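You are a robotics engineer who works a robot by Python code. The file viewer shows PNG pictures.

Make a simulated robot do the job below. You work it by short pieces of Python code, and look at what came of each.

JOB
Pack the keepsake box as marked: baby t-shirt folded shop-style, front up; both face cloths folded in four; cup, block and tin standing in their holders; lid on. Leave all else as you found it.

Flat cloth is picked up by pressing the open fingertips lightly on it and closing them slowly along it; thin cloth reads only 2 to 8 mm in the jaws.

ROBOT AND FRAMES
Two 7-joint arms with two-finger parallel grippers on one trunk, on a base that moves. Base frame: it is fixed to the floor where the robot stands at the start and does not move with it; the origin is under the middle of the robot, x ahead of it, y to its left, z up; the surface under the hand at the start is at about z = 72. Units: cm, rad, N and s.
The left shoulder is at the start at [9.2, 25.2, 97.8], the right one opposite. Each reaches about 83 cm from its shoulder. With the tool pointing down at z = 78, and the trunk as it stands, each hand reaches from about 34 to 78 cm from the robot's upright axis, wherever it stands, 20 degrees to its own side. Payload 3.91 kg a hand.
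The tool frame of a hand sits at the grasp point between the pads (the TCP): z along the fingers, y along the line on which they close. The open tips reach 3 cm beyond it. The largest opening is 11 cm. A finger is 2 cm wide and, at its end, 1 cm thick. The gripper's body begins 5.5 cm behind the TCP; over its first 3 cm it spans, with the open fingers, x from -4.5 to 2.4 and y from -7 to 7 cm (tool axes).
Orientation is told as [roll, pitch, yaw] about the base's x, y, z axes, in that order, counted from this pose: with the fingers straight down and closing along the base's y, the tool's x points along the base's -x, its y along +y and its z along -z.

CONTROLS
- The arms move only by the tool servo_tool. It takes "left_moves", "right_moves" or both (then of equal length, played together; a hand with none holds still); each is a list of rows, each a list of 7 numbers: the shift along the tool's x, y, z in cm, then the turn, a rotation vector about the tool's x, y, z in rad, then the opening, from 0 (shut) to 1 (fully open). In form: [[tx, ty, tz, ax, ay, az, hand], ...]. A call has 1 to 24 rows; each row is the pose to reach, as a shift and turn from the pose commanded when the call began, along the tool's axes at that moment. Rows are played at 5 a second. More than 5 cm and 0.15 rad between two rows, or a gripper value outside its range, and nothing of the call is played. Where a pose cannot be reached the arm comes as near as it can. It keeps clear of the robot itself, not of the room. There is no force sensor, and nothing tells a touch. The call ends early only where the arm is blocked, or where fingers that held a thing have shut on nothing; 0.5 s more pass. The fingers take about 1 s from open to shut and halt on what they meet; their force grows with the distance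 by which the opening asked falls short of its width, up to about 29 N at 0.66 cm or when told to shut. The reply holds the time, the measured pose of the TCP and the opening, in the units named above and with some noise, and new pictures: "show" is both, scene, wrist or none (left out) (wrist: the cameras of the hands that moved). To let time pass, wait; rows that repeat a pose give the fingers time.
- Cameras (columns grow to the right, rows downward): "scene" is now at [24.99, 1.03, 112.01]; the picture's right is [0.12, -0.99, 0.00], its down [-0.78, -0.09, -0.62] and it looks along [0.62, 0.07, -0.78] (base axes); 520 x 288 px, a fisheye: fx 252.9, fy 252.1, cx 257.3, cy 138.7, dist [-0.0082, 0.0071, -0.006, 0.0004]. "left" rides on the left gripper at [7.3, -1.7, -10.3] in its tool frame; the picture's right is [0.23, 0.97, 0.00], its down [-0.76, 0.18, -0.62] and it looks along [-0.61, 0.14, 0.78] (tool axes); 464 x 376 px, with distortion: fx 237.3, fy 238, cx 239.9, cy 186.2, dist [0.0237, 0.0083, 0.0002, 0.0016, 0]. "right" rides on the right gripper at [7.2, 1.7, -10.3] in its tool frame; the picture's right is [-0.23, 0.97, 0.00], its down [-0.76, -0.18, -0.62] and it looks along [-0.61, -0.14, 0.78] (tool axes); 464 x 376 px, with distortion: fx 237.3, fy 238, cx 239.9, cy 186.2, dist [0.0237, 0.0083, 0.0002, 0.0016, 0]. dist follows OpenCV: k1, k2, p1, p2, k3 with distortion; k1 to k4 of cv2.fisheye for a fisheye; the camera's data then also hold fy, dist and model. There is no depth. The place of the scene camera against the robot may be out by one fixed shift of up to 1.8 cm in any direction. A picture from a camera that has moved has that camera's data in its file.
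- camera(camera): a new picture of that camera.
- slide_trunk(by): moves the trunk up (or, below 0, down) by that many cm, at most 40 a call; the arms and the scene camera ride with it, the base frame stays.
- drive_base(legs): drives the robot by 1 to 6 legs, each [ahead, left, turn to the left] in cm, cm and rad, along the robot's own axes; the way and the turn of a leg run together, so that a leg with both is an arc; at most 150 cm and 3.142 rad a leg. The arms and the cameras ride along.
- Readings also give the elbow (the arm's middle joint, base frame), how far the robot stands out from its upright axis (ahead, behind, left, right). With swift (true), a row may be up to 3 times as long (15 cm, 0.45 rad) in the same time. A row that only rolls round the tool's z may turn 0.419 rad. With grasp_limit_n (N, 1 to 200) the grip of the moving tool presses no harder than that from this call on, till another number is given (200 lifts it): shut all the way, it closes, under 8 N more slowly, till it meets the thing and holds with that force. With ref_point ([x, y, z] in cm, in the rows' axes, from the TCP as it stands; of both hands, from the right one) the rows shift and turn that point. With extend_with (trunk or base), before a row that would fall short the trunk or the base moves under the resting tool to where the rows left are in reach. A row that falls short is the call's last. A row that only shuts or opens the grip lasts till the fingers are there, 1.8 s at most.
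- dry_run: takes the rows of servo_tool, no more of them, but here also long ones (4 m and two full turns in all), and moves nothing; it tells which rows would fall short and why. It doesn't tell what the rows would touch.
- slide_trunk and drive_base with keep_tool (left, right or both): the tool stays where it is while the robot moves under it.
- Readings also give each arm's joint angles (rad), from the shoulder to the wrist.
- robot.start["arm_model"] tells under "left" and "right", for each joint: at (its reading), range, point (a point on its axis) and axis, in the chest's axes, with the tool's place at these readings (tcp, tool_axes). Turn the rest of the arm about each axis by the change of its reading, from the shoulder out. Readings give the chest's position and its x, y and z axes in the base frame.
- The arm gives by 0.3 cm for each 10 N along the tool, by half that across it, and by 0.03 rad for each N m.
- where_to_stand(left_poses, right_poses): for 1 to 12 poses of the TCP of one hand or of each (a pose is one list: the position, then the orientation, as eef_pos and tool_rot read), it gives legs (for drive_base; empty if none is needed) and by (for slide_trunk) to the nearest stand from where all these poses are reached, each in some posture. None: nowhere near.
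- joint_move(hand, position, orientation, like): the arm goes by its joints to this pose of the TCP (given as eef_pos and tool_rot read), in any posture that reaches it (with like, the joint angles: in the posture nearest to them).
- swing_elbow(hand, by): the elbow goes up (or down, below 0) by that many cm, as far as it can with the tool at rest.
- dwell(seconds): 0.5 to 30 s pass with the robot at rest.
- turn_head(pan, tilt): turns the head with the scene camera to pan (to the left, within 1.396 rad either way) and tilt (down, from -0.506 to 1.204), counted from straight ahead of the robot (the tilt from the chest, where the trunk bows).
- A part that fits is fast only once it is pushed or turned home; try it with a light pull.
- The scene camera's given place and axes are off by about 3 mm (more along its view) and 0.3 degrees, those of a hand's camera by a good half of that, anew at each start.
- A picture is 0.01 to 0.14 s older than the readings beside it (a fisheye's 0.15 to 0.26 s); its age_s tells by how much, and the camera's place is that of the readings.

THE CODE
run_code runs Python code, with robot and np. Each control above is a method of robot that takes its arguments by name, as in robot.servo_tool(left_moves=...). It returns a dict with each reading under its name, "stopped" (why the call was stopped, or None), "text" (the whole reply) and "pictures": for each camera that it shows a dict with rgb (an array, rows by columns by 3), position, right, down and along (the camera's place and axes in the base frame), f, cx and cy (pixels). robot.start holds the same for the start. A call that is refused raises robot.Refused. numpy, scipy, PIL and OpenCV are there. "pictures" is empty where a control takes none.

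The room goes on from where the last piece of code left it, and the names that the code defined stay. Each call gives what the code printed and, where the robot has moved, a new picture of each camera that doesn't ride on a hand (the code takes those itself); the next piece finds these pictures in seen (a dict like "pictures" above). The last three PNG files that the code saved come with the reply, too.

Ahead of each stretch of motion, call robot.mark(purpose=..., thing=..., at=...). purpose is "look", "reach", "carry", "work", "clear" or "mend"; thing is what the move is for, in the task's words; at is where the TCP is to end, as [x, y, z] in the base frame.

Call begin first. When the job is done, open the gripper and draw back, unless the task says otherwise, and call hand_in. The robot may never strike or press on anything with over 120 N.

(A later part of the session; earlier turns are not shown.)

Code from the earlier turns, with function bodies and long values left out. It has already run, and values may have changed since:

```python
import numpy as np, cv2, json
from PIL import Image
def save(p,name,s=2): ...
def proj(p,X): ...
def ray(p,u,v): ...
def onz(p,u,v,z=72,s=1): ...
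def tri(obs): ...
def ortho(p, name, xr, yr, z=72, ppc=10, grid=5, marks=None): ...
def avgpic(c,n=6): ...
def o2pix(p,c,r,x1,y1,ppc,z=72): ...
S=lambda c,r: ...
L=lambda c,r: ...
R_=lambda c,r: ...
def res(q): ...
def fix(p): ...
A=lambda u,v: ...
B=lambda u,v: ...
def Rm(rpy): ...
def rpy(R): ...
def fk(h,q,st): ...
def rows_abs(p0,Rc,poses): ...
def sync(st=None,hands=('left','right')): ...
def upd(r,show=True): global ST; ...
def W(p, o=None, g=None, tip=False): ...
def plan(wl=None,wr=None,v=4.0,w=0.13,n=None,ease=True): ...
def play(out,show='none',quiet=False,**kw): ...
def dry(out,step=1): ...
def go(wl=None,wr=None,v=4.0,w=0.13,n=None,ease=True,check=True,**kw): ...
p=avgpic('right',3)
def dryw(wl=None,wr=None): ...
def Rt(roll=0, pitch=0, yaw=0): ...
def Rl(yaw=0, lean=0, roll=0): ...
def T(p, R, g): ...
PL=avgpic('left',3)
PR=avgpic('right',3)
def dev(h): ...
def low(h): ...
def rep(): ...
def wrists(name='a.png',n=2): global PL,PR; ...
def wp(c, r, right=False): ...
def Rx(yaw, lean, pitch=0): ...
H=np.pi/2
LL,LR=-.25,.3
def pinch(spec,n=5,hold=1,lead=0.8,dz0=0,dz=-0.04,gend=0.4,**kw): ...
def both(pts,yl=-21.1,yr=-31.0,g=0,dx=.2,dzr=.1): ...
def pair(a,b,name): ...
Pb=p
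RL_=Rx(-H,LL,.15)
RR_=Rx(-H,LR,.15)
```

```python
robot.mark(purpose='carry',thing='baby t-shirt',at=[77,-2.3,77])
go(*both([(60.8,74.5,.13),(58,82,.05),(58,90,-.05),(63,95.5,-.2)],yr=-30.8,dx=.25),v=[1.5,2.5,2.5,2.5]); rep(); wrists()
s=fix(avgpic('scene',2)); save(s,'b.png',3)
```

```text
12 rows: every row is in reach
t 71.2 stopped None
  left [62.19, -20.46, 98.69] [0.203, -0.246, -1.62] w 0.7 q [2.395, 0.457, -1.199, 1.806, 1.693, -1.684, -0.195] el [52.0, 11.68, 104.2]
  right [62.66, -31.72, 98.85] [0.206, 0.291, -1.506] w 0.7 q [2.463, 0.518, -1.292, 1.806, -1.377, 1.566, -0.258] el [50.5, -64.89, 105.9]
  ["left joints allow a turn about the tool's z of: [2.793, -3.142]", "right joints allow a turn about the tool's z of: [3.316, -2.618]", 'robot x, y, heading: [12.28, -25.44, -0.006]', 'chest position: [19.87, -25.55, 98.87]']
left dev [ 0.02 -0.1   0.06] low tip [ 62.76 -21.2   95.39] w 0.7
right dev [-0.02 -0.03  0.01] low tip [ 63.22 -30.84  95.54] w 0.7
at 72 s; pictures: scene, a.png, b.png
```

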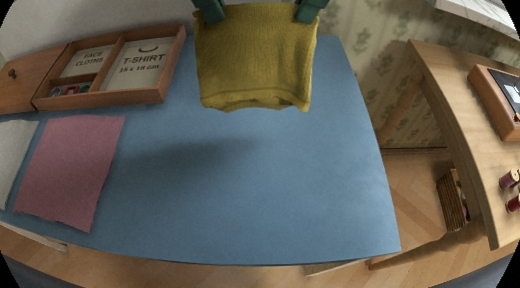

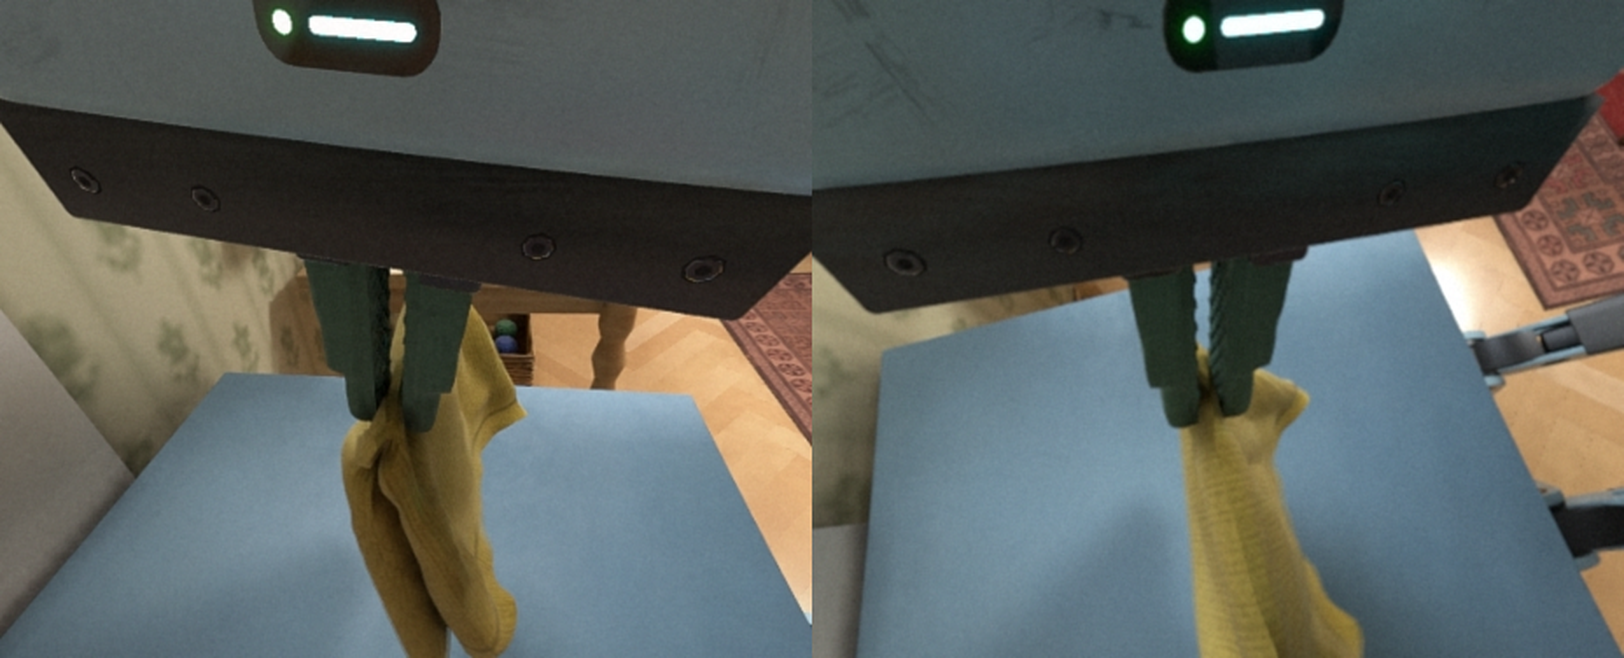

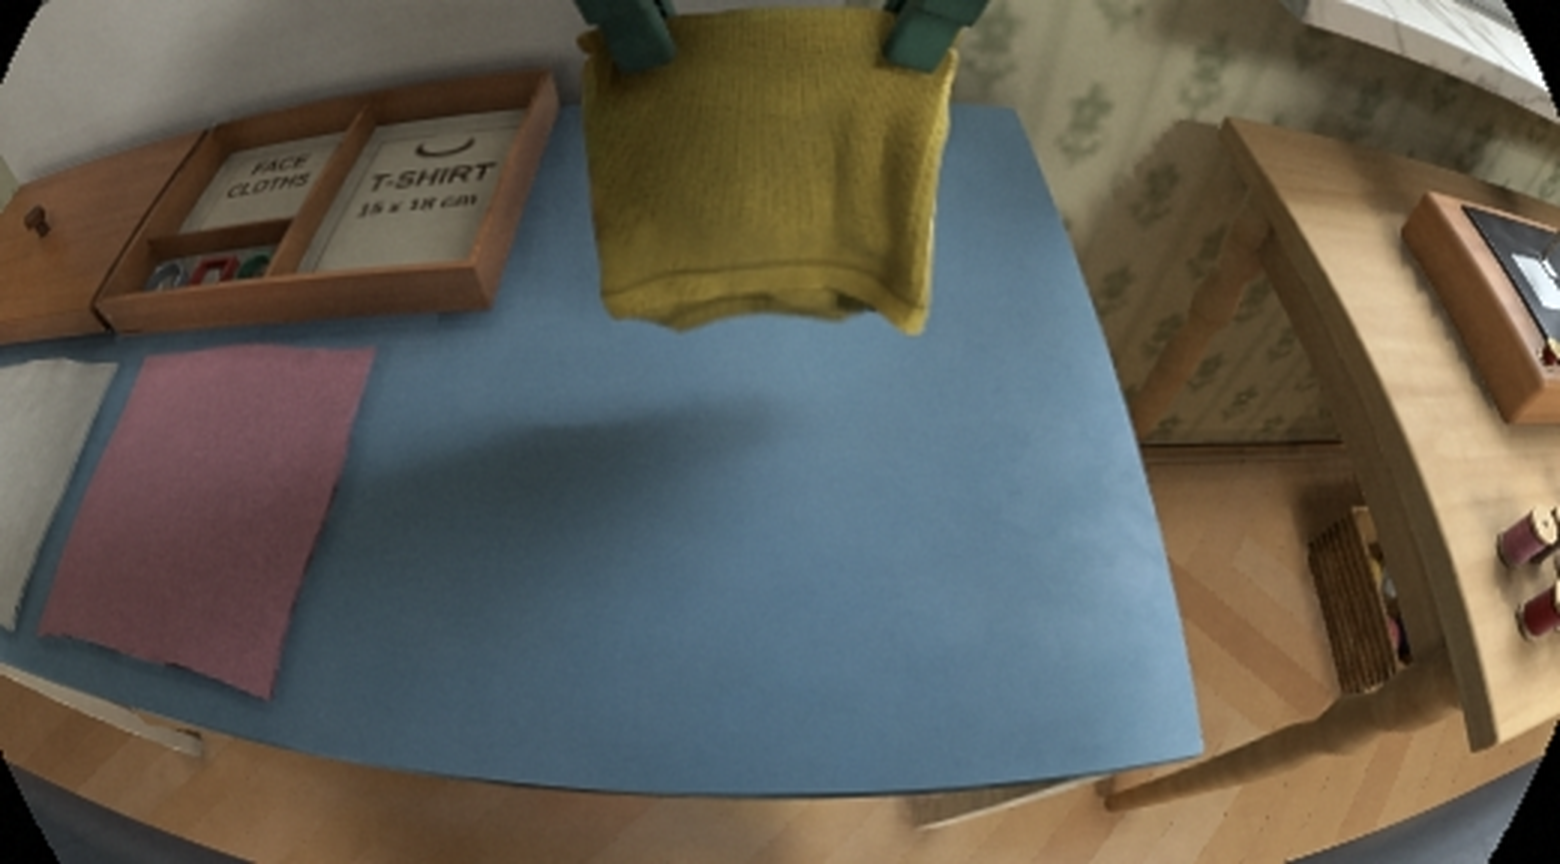

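```python
print('hem right corner',tri([(s,918,333,3),(PL,*wp(526,413),1),(PR,*wp(1308,398,True),1)]))
d=ray(s,680/3,332/3); print('collar tip',[ (s['position']+d*(z-s['position'][2])/d[2]).round(1) for z in (77,78,79)])
r=upd(robot.drive_base(legs=[[7.3,29.3,0.005]])); sync()
s=fix(avgpic('scene',4)); save(s,'b.png',3); rep()
```

```text
hem right corner (array([ 57.57, -31.99,  84.79]), [0.52, 0.37, 0.33])
collar tip [array([ 64.5, -21. ,  77. ]), array([ 63.6, -21.2,  78. ]), array([ 62.8, -21.4,  79. ])]
t 76.1 stopped None
  left [69.45, 8.7, 98.61] [0.202, -0.246, -1.616] w 0.7 q [2.393, 0.461, -1.199, 1.812, 1.693, -1.682, -0.192] el [59.28, 40.9, 104.19]
  right [70.07, -2.63, 98.89] [0.206, 0.291, -1.505] w 0.7 q [2.463, 0.518, -1.292, 1.806, -1.377, 1.566, -0.258] el [58.0, -35.79, 105.91]
  ['robot x, y, heading: [19.3, 3.59, 0.002]', 'chest position: [27.22, 3.43, 98.89]']
left dev [0. 0. 0.] low tip [70.02  7.96 95.31] w 0.7
right dev [0. 0. 0.] low tip [70.63 -1.75 95.58] w 0.7
at 77 s; pictures: scene, b.png
```

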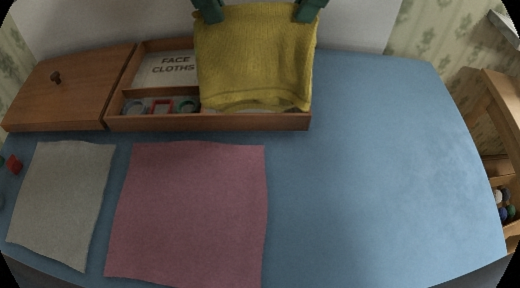

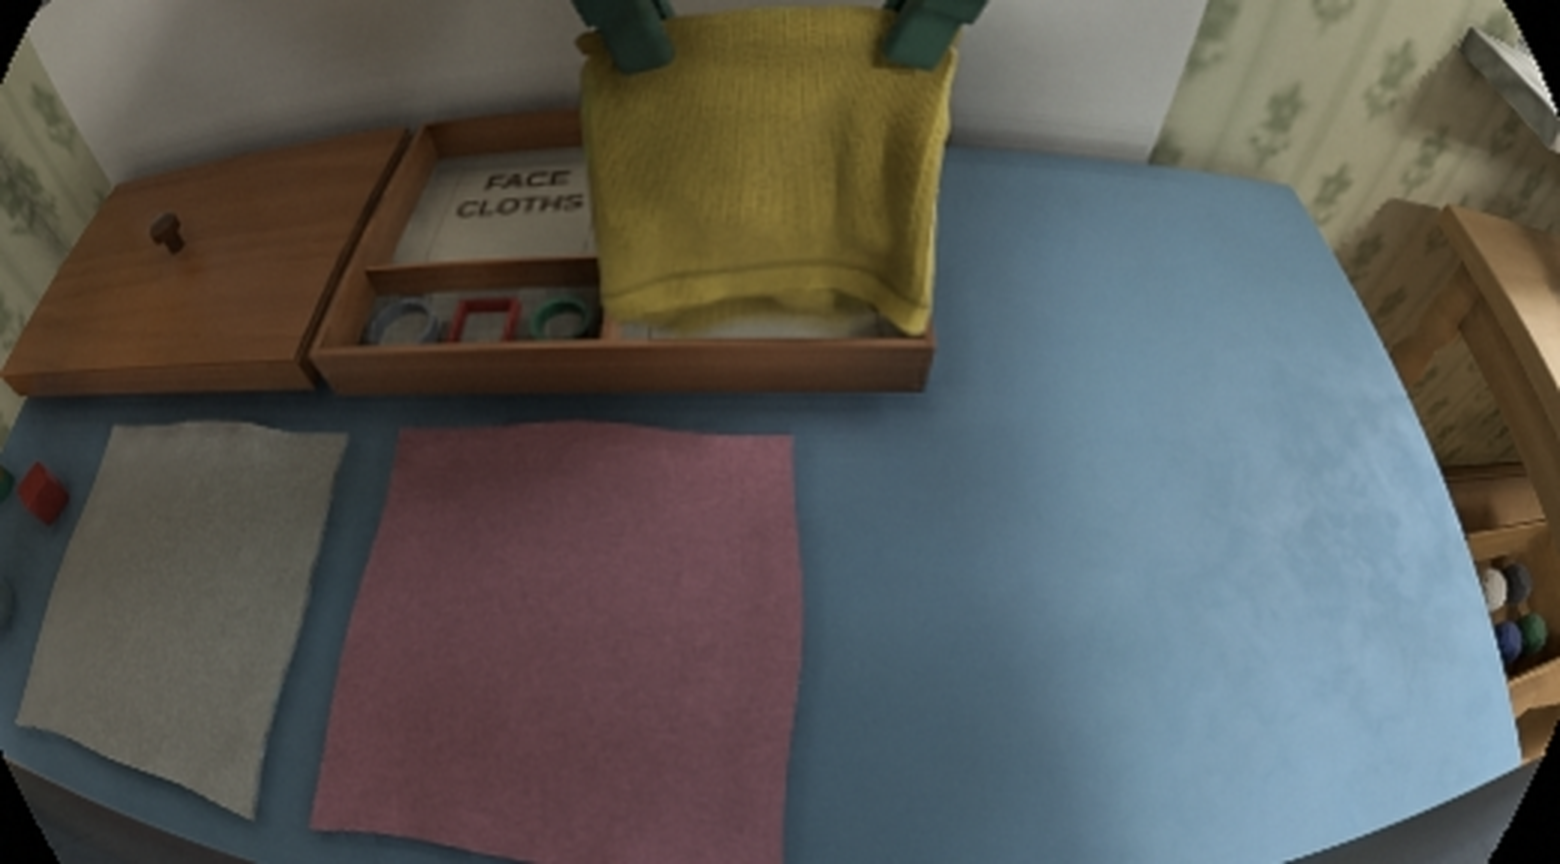

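```python
wrists(n=3)
def side(p,name,y,xr,zr,ppc=25):
    xs=xr[1]-np.arange(int((xr[1]-xr[0])*ppc))/ppc; zs=zr[1]-np.arange(int((zr[1]-zr[0])*ppc))/ppc
    Z,X=np.meshgrid(zs,xs,indexing='ij'); uv=proj(p,np.stack([X,np.full_like(X,y),Z],-1)).astype(np.float32)
    im=cv2.remap(np.ascontiguousarray(p['rgb']),uv[...,0],uv[...,1],cv2.INTER_CUBIC); ov=im.copy()
    for x in np.arange(np.ceil(xr[0]/2)*2,xr[1],2):
        c=int((xr[1]-x)*ppc); cv2.line(ov,(c,0),(c,9999),(255,255,255),1); cv2.putText(im,'%g'%x,(c+2,12),0,.45,(255,255,0),1)
    for z in np.arange(np.ceil(zr[0]/2)*2,zr[1],2):
        r=int((zr[1]-z)*ppc); cv2.line(ov,(0,r),(9999,r),(255,255,255),1); cv2.putText(im,'%g'%z,(2,r-2),0,.45,(255,255,0),1)
    Image.fromarray(cv2.addWeighted(ov,.25,im,.75,0)).save(name)
side(PL,'t1.png',10.3,(58,80),(74,100),30); side(PL,'t2.png',-4,(58,80),(74,100),30); pair('t1.png','t2.png','o1.png')
print('right corner',tri([(s,918,333,3),(PL,*wp(526,413),1)]),tri([(PR,*wp(1308,398,True),1),(PL,*wp(526,413),1)]))
print('left corner',tri([(s,610,314,3),(PL,*wp(505,650),1)]))
ortho(s,'o2.png',(68,100),(10,38),72.7,30,2);
```

```text
right corner (array([64.82, -3.04, 84.75]), [0.46, 0.46]) (array([64.84, -2.69, 84.46]), [0.25, 0.25])
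left corner (array([66.18, 10.55, 84.6 ]), [0.5, 0.5])
at 78 s; pictures: a.png, o1.png, o2.png
```

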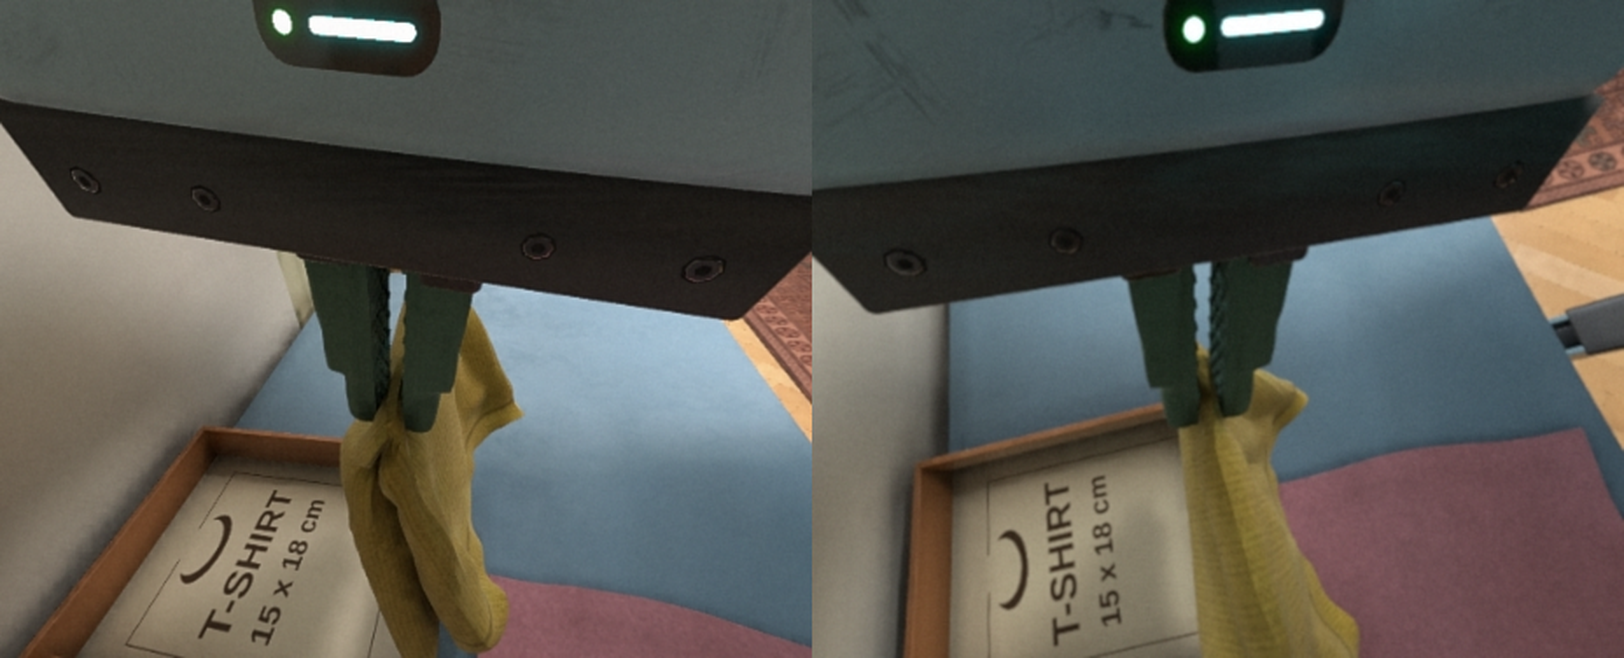

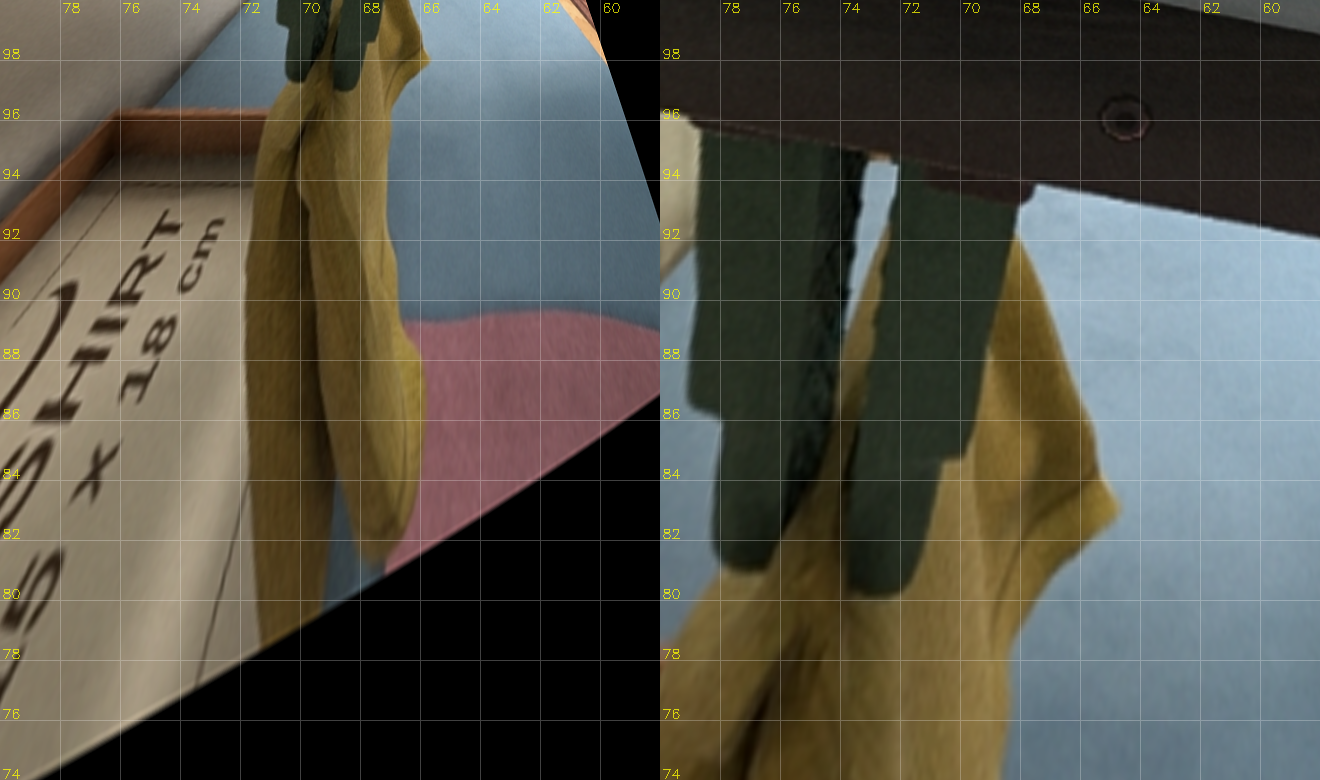

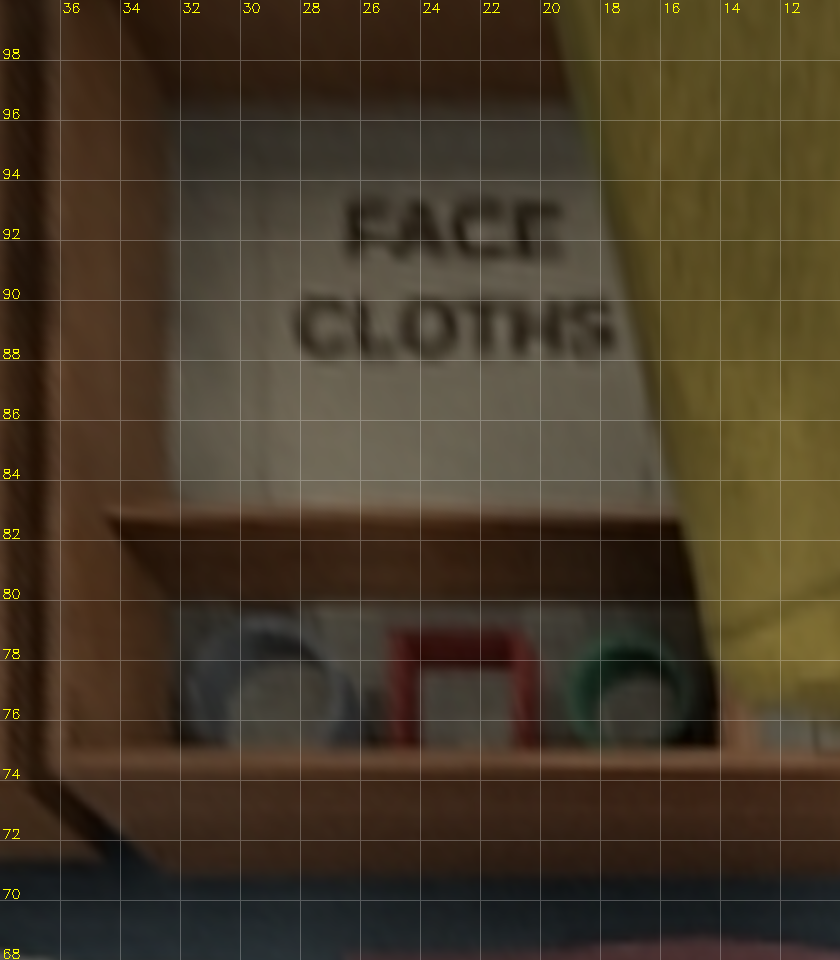

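```python
kw=dict(yl=8.3,yr=-1.4,dx=.3)
A1=[(80,96,-.4),(91,95,-.58),(94,92.5,-.62),(94,90,-.62),(92.4,86.4,-.62)]
A2=[(88,83.6,-.62),(83,79.8,-.62),(78.5,76.4,-.6),(76,74.6,-.58)]
dryw(*both(A1+A2,**kw))
robot.mark(purpose='carry',thing='baby t-shirt',at=[74.5,-2.3,77.3])
go(*both(A1,**kw),v=[3.2,3.2,2,1.3,1.3]); rep(); wrists()
s=fix(avgpic('scene',2)); save(s,'b.png',3)
side(PL,'o1.png',10.8,(78,100),(70,92),36)
```

```text
every row is in reach
15 rows: every row is in reach
t 81.4 stopped None
  left [90.43, 9.02, 89.29] [0.639, -0.208, -1.719] w 0.7 q [2.208, 0.361, -1.353, 1.372, 1.147, -1.222, -0.618] el [61.0, 37.62, 98.01]
  right [91.0, -2.23, 89.47] [0.646, 0.246, -1.393] w 0.66 q [2.269, 0.377, -1.452, 1.342, -1.883, 1.112, -0.644] el [60.71, -31.28, 99.69]
  ["left joints allow a turn about the tool's z of: [2.443, -4.363]", "right joints allow a turn about the tool's z of: [4.189, -2.269]", 'robot x, y, heading: [19.31, 3.61, 0.002]', 'chest position: [27.21, 3.43, 98.88]']
left dev [ 0.02 -0.02  0.02] low tip [92.13  8.26 86.11] w 0.7
right dev [-0.03  0.06 -0.01] low tip [92.67 -1.34 86.3 ] w 0.66
at 82 s; pictures: scene, a.png, b.png, o1.png
```

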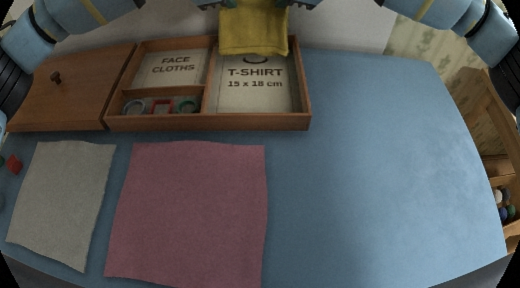

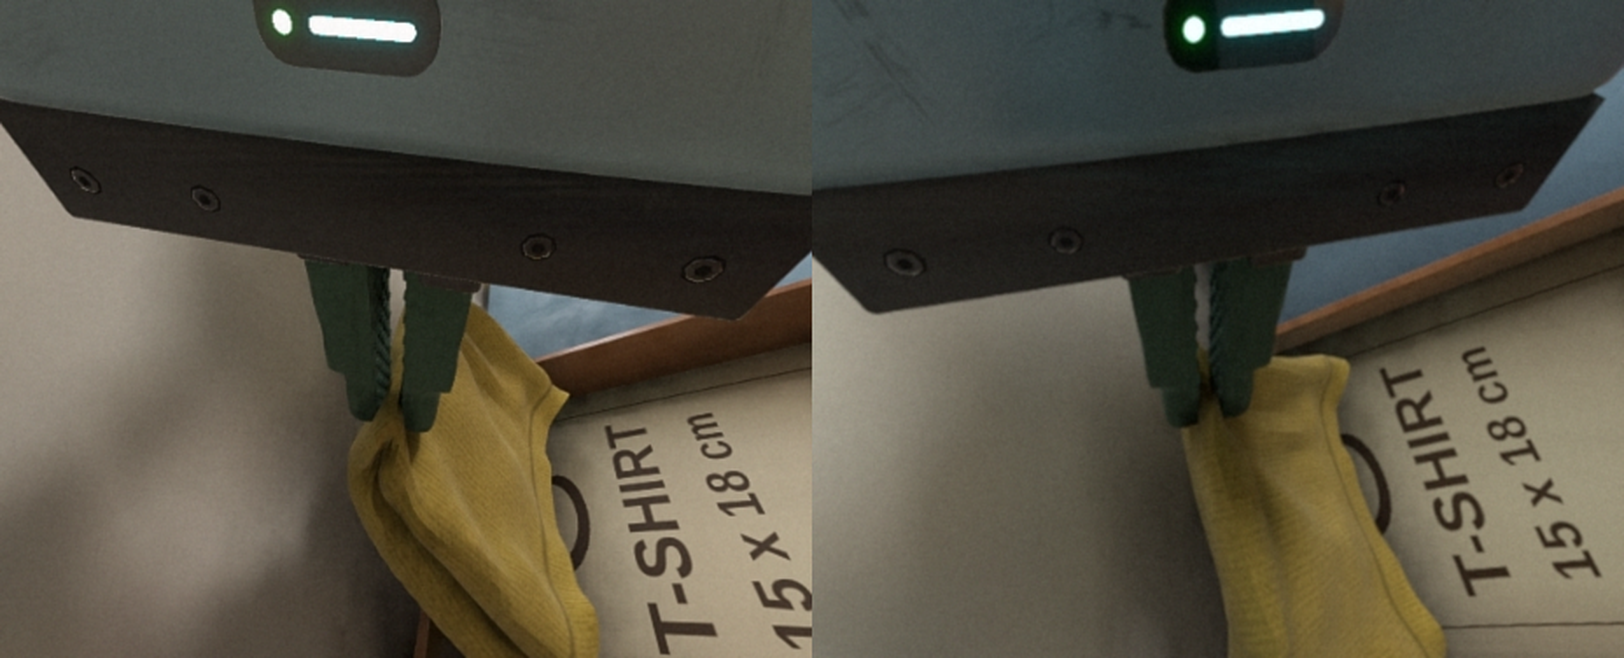

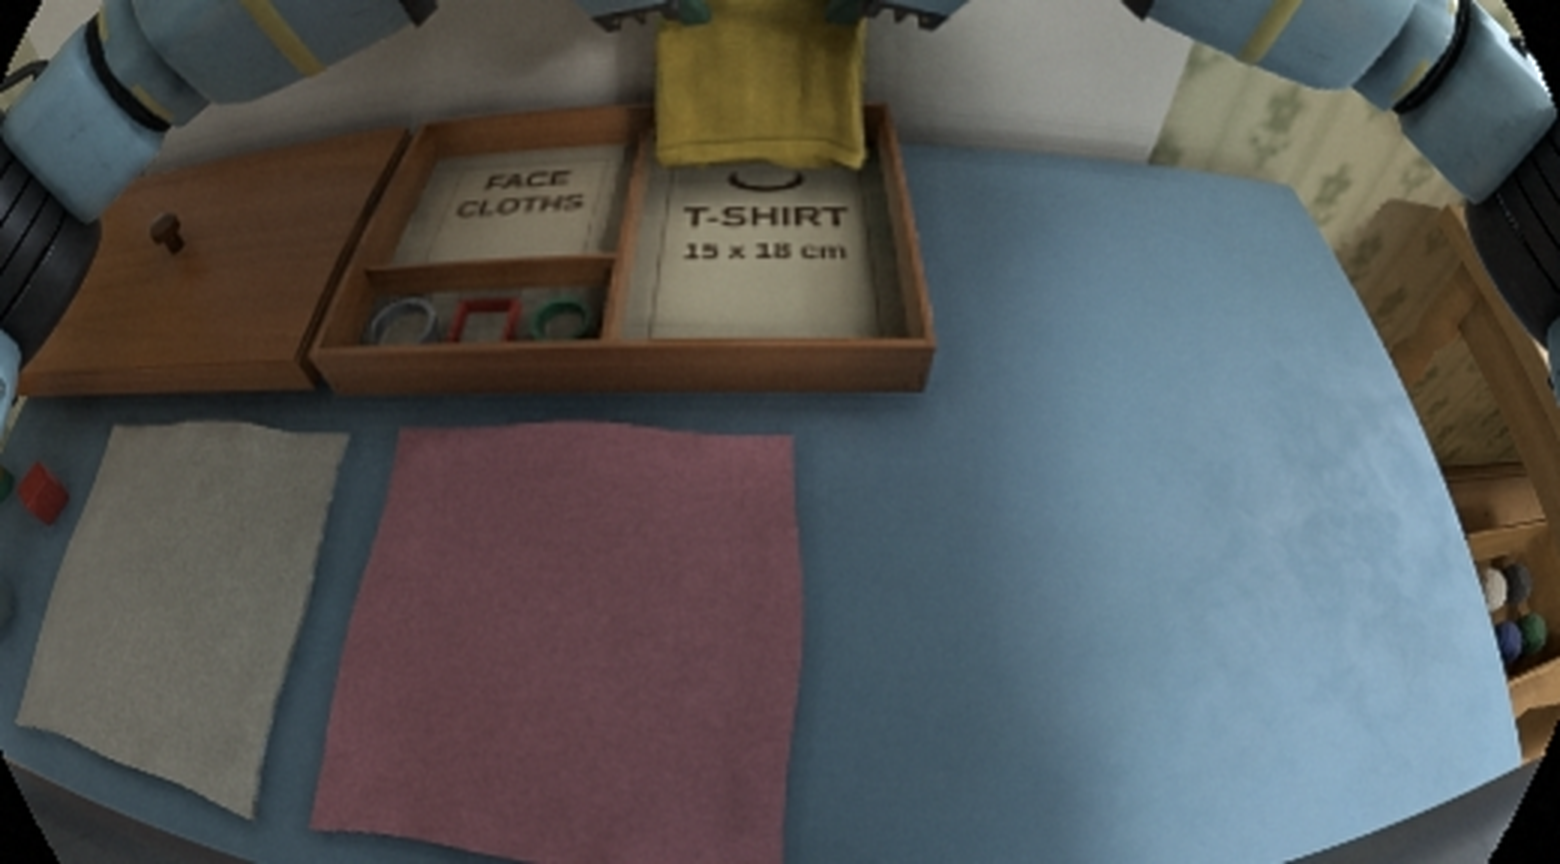

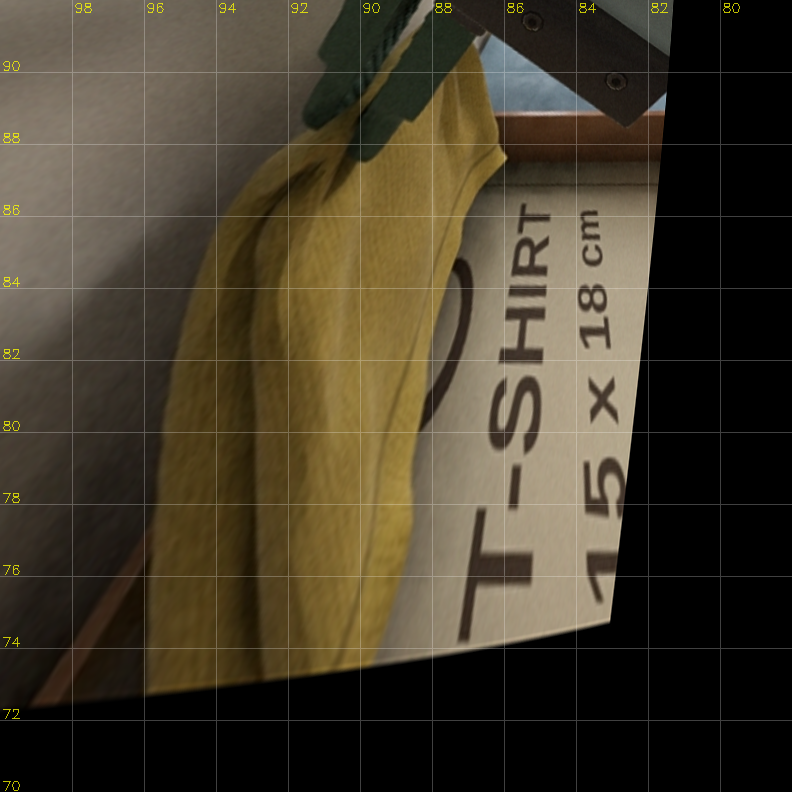

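```python
go(*both([(88,83.8,-.62),(83,80,-.62),(78.6,76.8,-.6),(77,75.4,-.58)],**kw),v=1.6); rep(); wrists()
s=fix(avgpic('scene',2)); save(s,'b.png',3)
a=ortho(PL,'t1.png',(68,100),(-9,16),73.8,28,2); a=ortho(PR,'t2.png',(68,100),(-9,16),73.8,28,2); pair('t1.png','t2.png','o1.png')
```

```text
13 rows: every row is in reach
t 84.8 stopped None
  left [75.16, 9.01, 78.31] [0.597, -0.208, -1.71] w 0.7 q [2.032, 0.562, -1.482, 2.016, 0.881, -1.302, -0.141] el [58.19, 43.83, 92.38]
  right [75.73, -2.23, 78.5] [0.601, 0.246, -1.401] w 0.66 q [2.11, 0.585, -1.567, 1.998, -2.21, 1.178, -0.138] el [58.0, -37.71, 94.39]
  ["left joints allow a turn about the tool's z of: [3.665, -4.363]", "right joints allow a turn about the tool's z of: [4.014, -3.665]", 'robot x, y, heading: [19.31, 3.61, 0.002]', 'chest position: [27.24, 3.42, 98.79]']
left dev [ 0.05 -0.03 -0.01] low tip [76.76  8.27 75.1 ] w 0.7
right dev [ 0.    0.06 -0.03] low tip [77.3  -1.35 75.29] w 0.66
at 85 s; pictures: scene, a.png, b.png, o1.png
```

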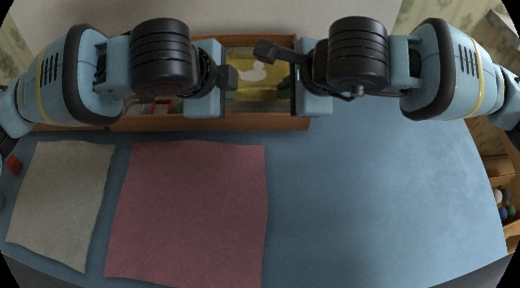

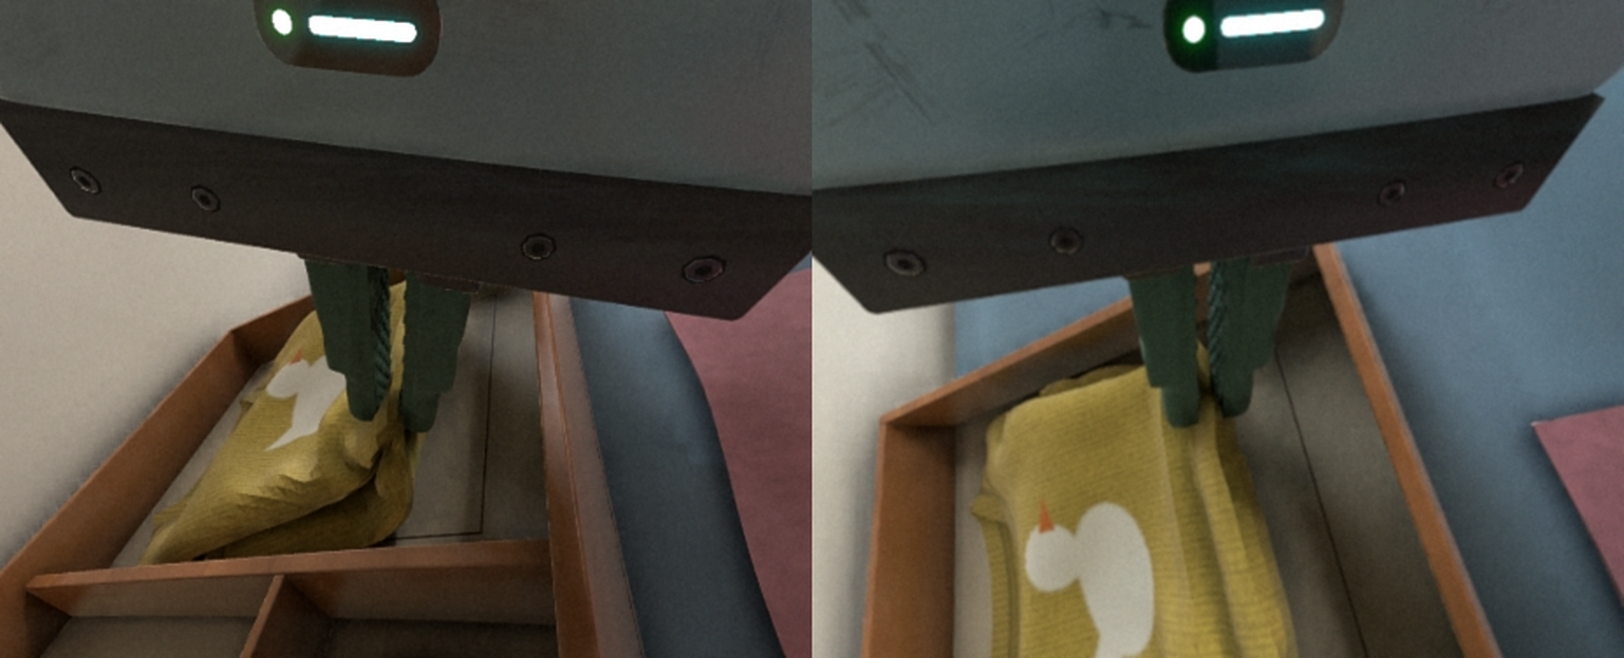

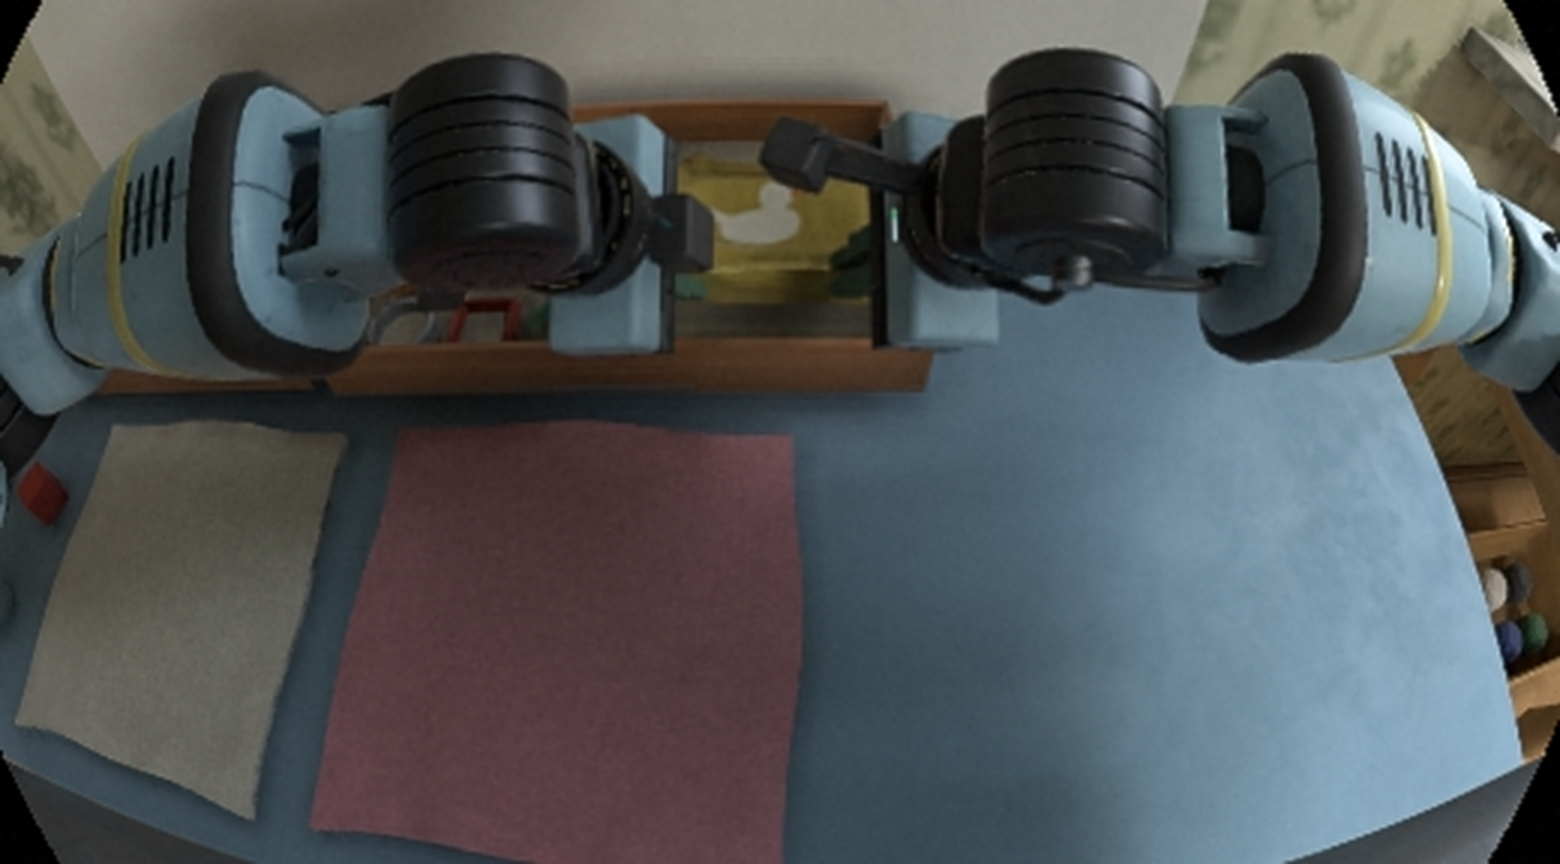

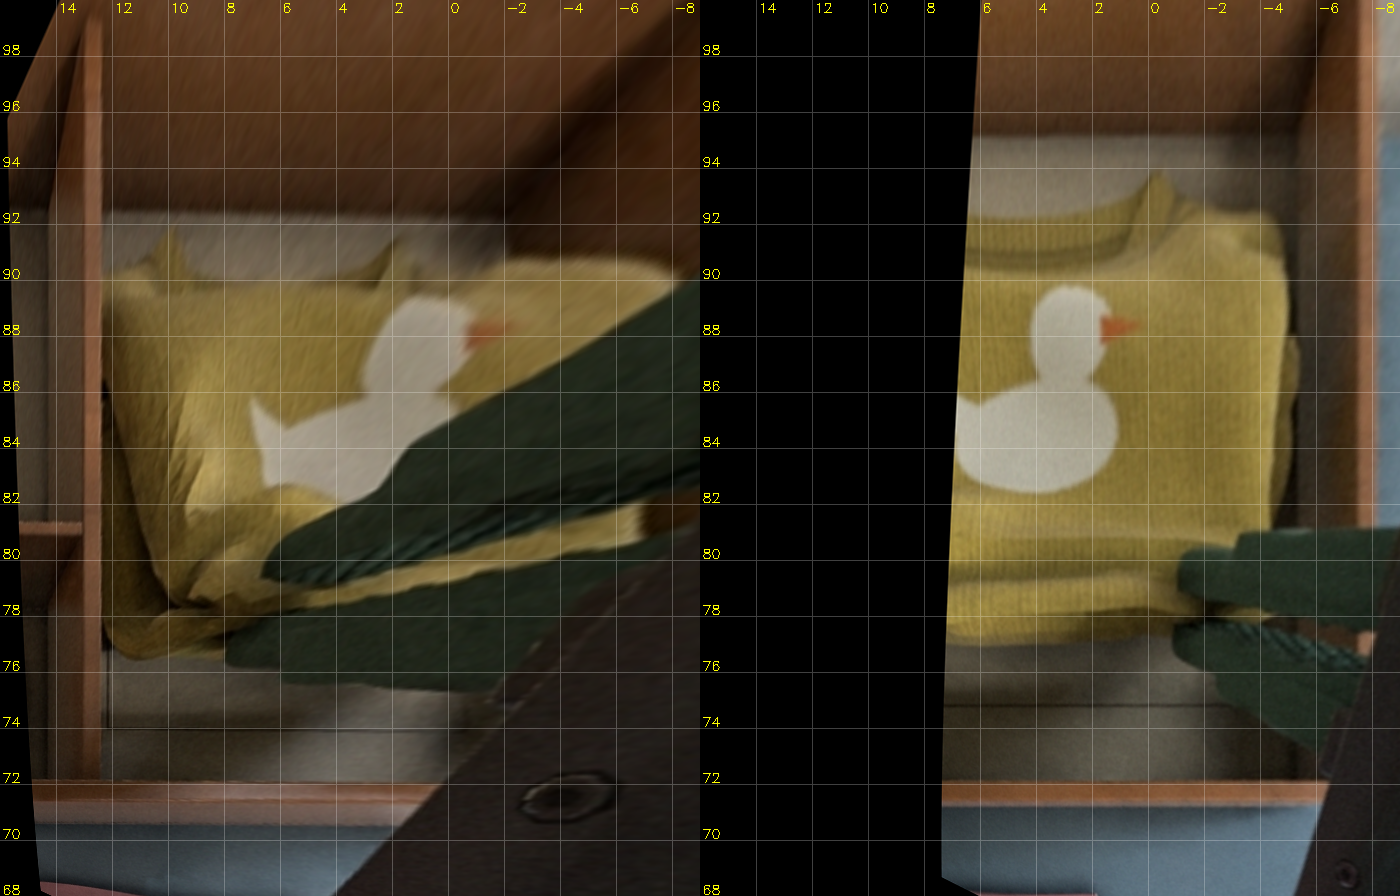

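```python
go(*both([(75.7,74.2,-.45)],**kw),v=.6,w=.06,quiet=True,check=False)
robot.mark(purpose='clear',thing='baby t-shirt',at=[72,-4,88])
wl,wr=both([(75.9,74.1,-.42,1.9),(75.5,75.6,-.42,1.9),(74,79,-.4,2.2)],**kw)
wl+=[T([71,14,85],Rx(-H,LL,-.25),2.6)]; wr+=[T([71,-5,85],Rx(-H,LR,-.25),2.6)]
go(wl,wr,v=[.15,1,2.5,3.5]); rep(); wrists(n=3)
s=fix(avgpic('scene',4)); save(s,'b.png',3)
a=ortho(s,'t1.png',(68,100),(-9,16),74.5,28,2); a=ortho(PR,'t2.png',(68,100),(-9,16),74.5,28,2); pair('t1.png','t2.png','o1.png')
```

```text
10 rows: every row is in reach
t 88.6 stopped None
  left [70.26, 14.74, 88.56] [0.262, -0.246, -1.637] w 2.5 q [2.192, 0.695, -1.267, 2.032, 1.503, -1.531, -0.274] el [56.28, 47.7, 97.89]
  right [70.21, -5.83, 88.55] [0.267, 0.295, -1.496] w 2.57 q [2.279, 0.677, -1.379, 2.021, -1.602, 1.405, -0.246] el [56.51, -40.3, 100.0]
  ["left joints allow a turn about the tool's z of: [2.618, -3.316]", "right joints allow a turn about the tool's z of: [3.142, -2.618]", 'robot x, y, heading: [19.31, 3.61, 0.002]', 'chest position: [27.23, 3.44, 98.89]']
left dev [-0.02 -0.    0.01] low tip [70.99 13.98 85.02] w 2.5
right dev [-0.08  0.06 -0.01] low tip [70.94 -4.93 84.99] w 2.57
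at 89 s; pictures: scene, a.png, b.png, o1.png
```

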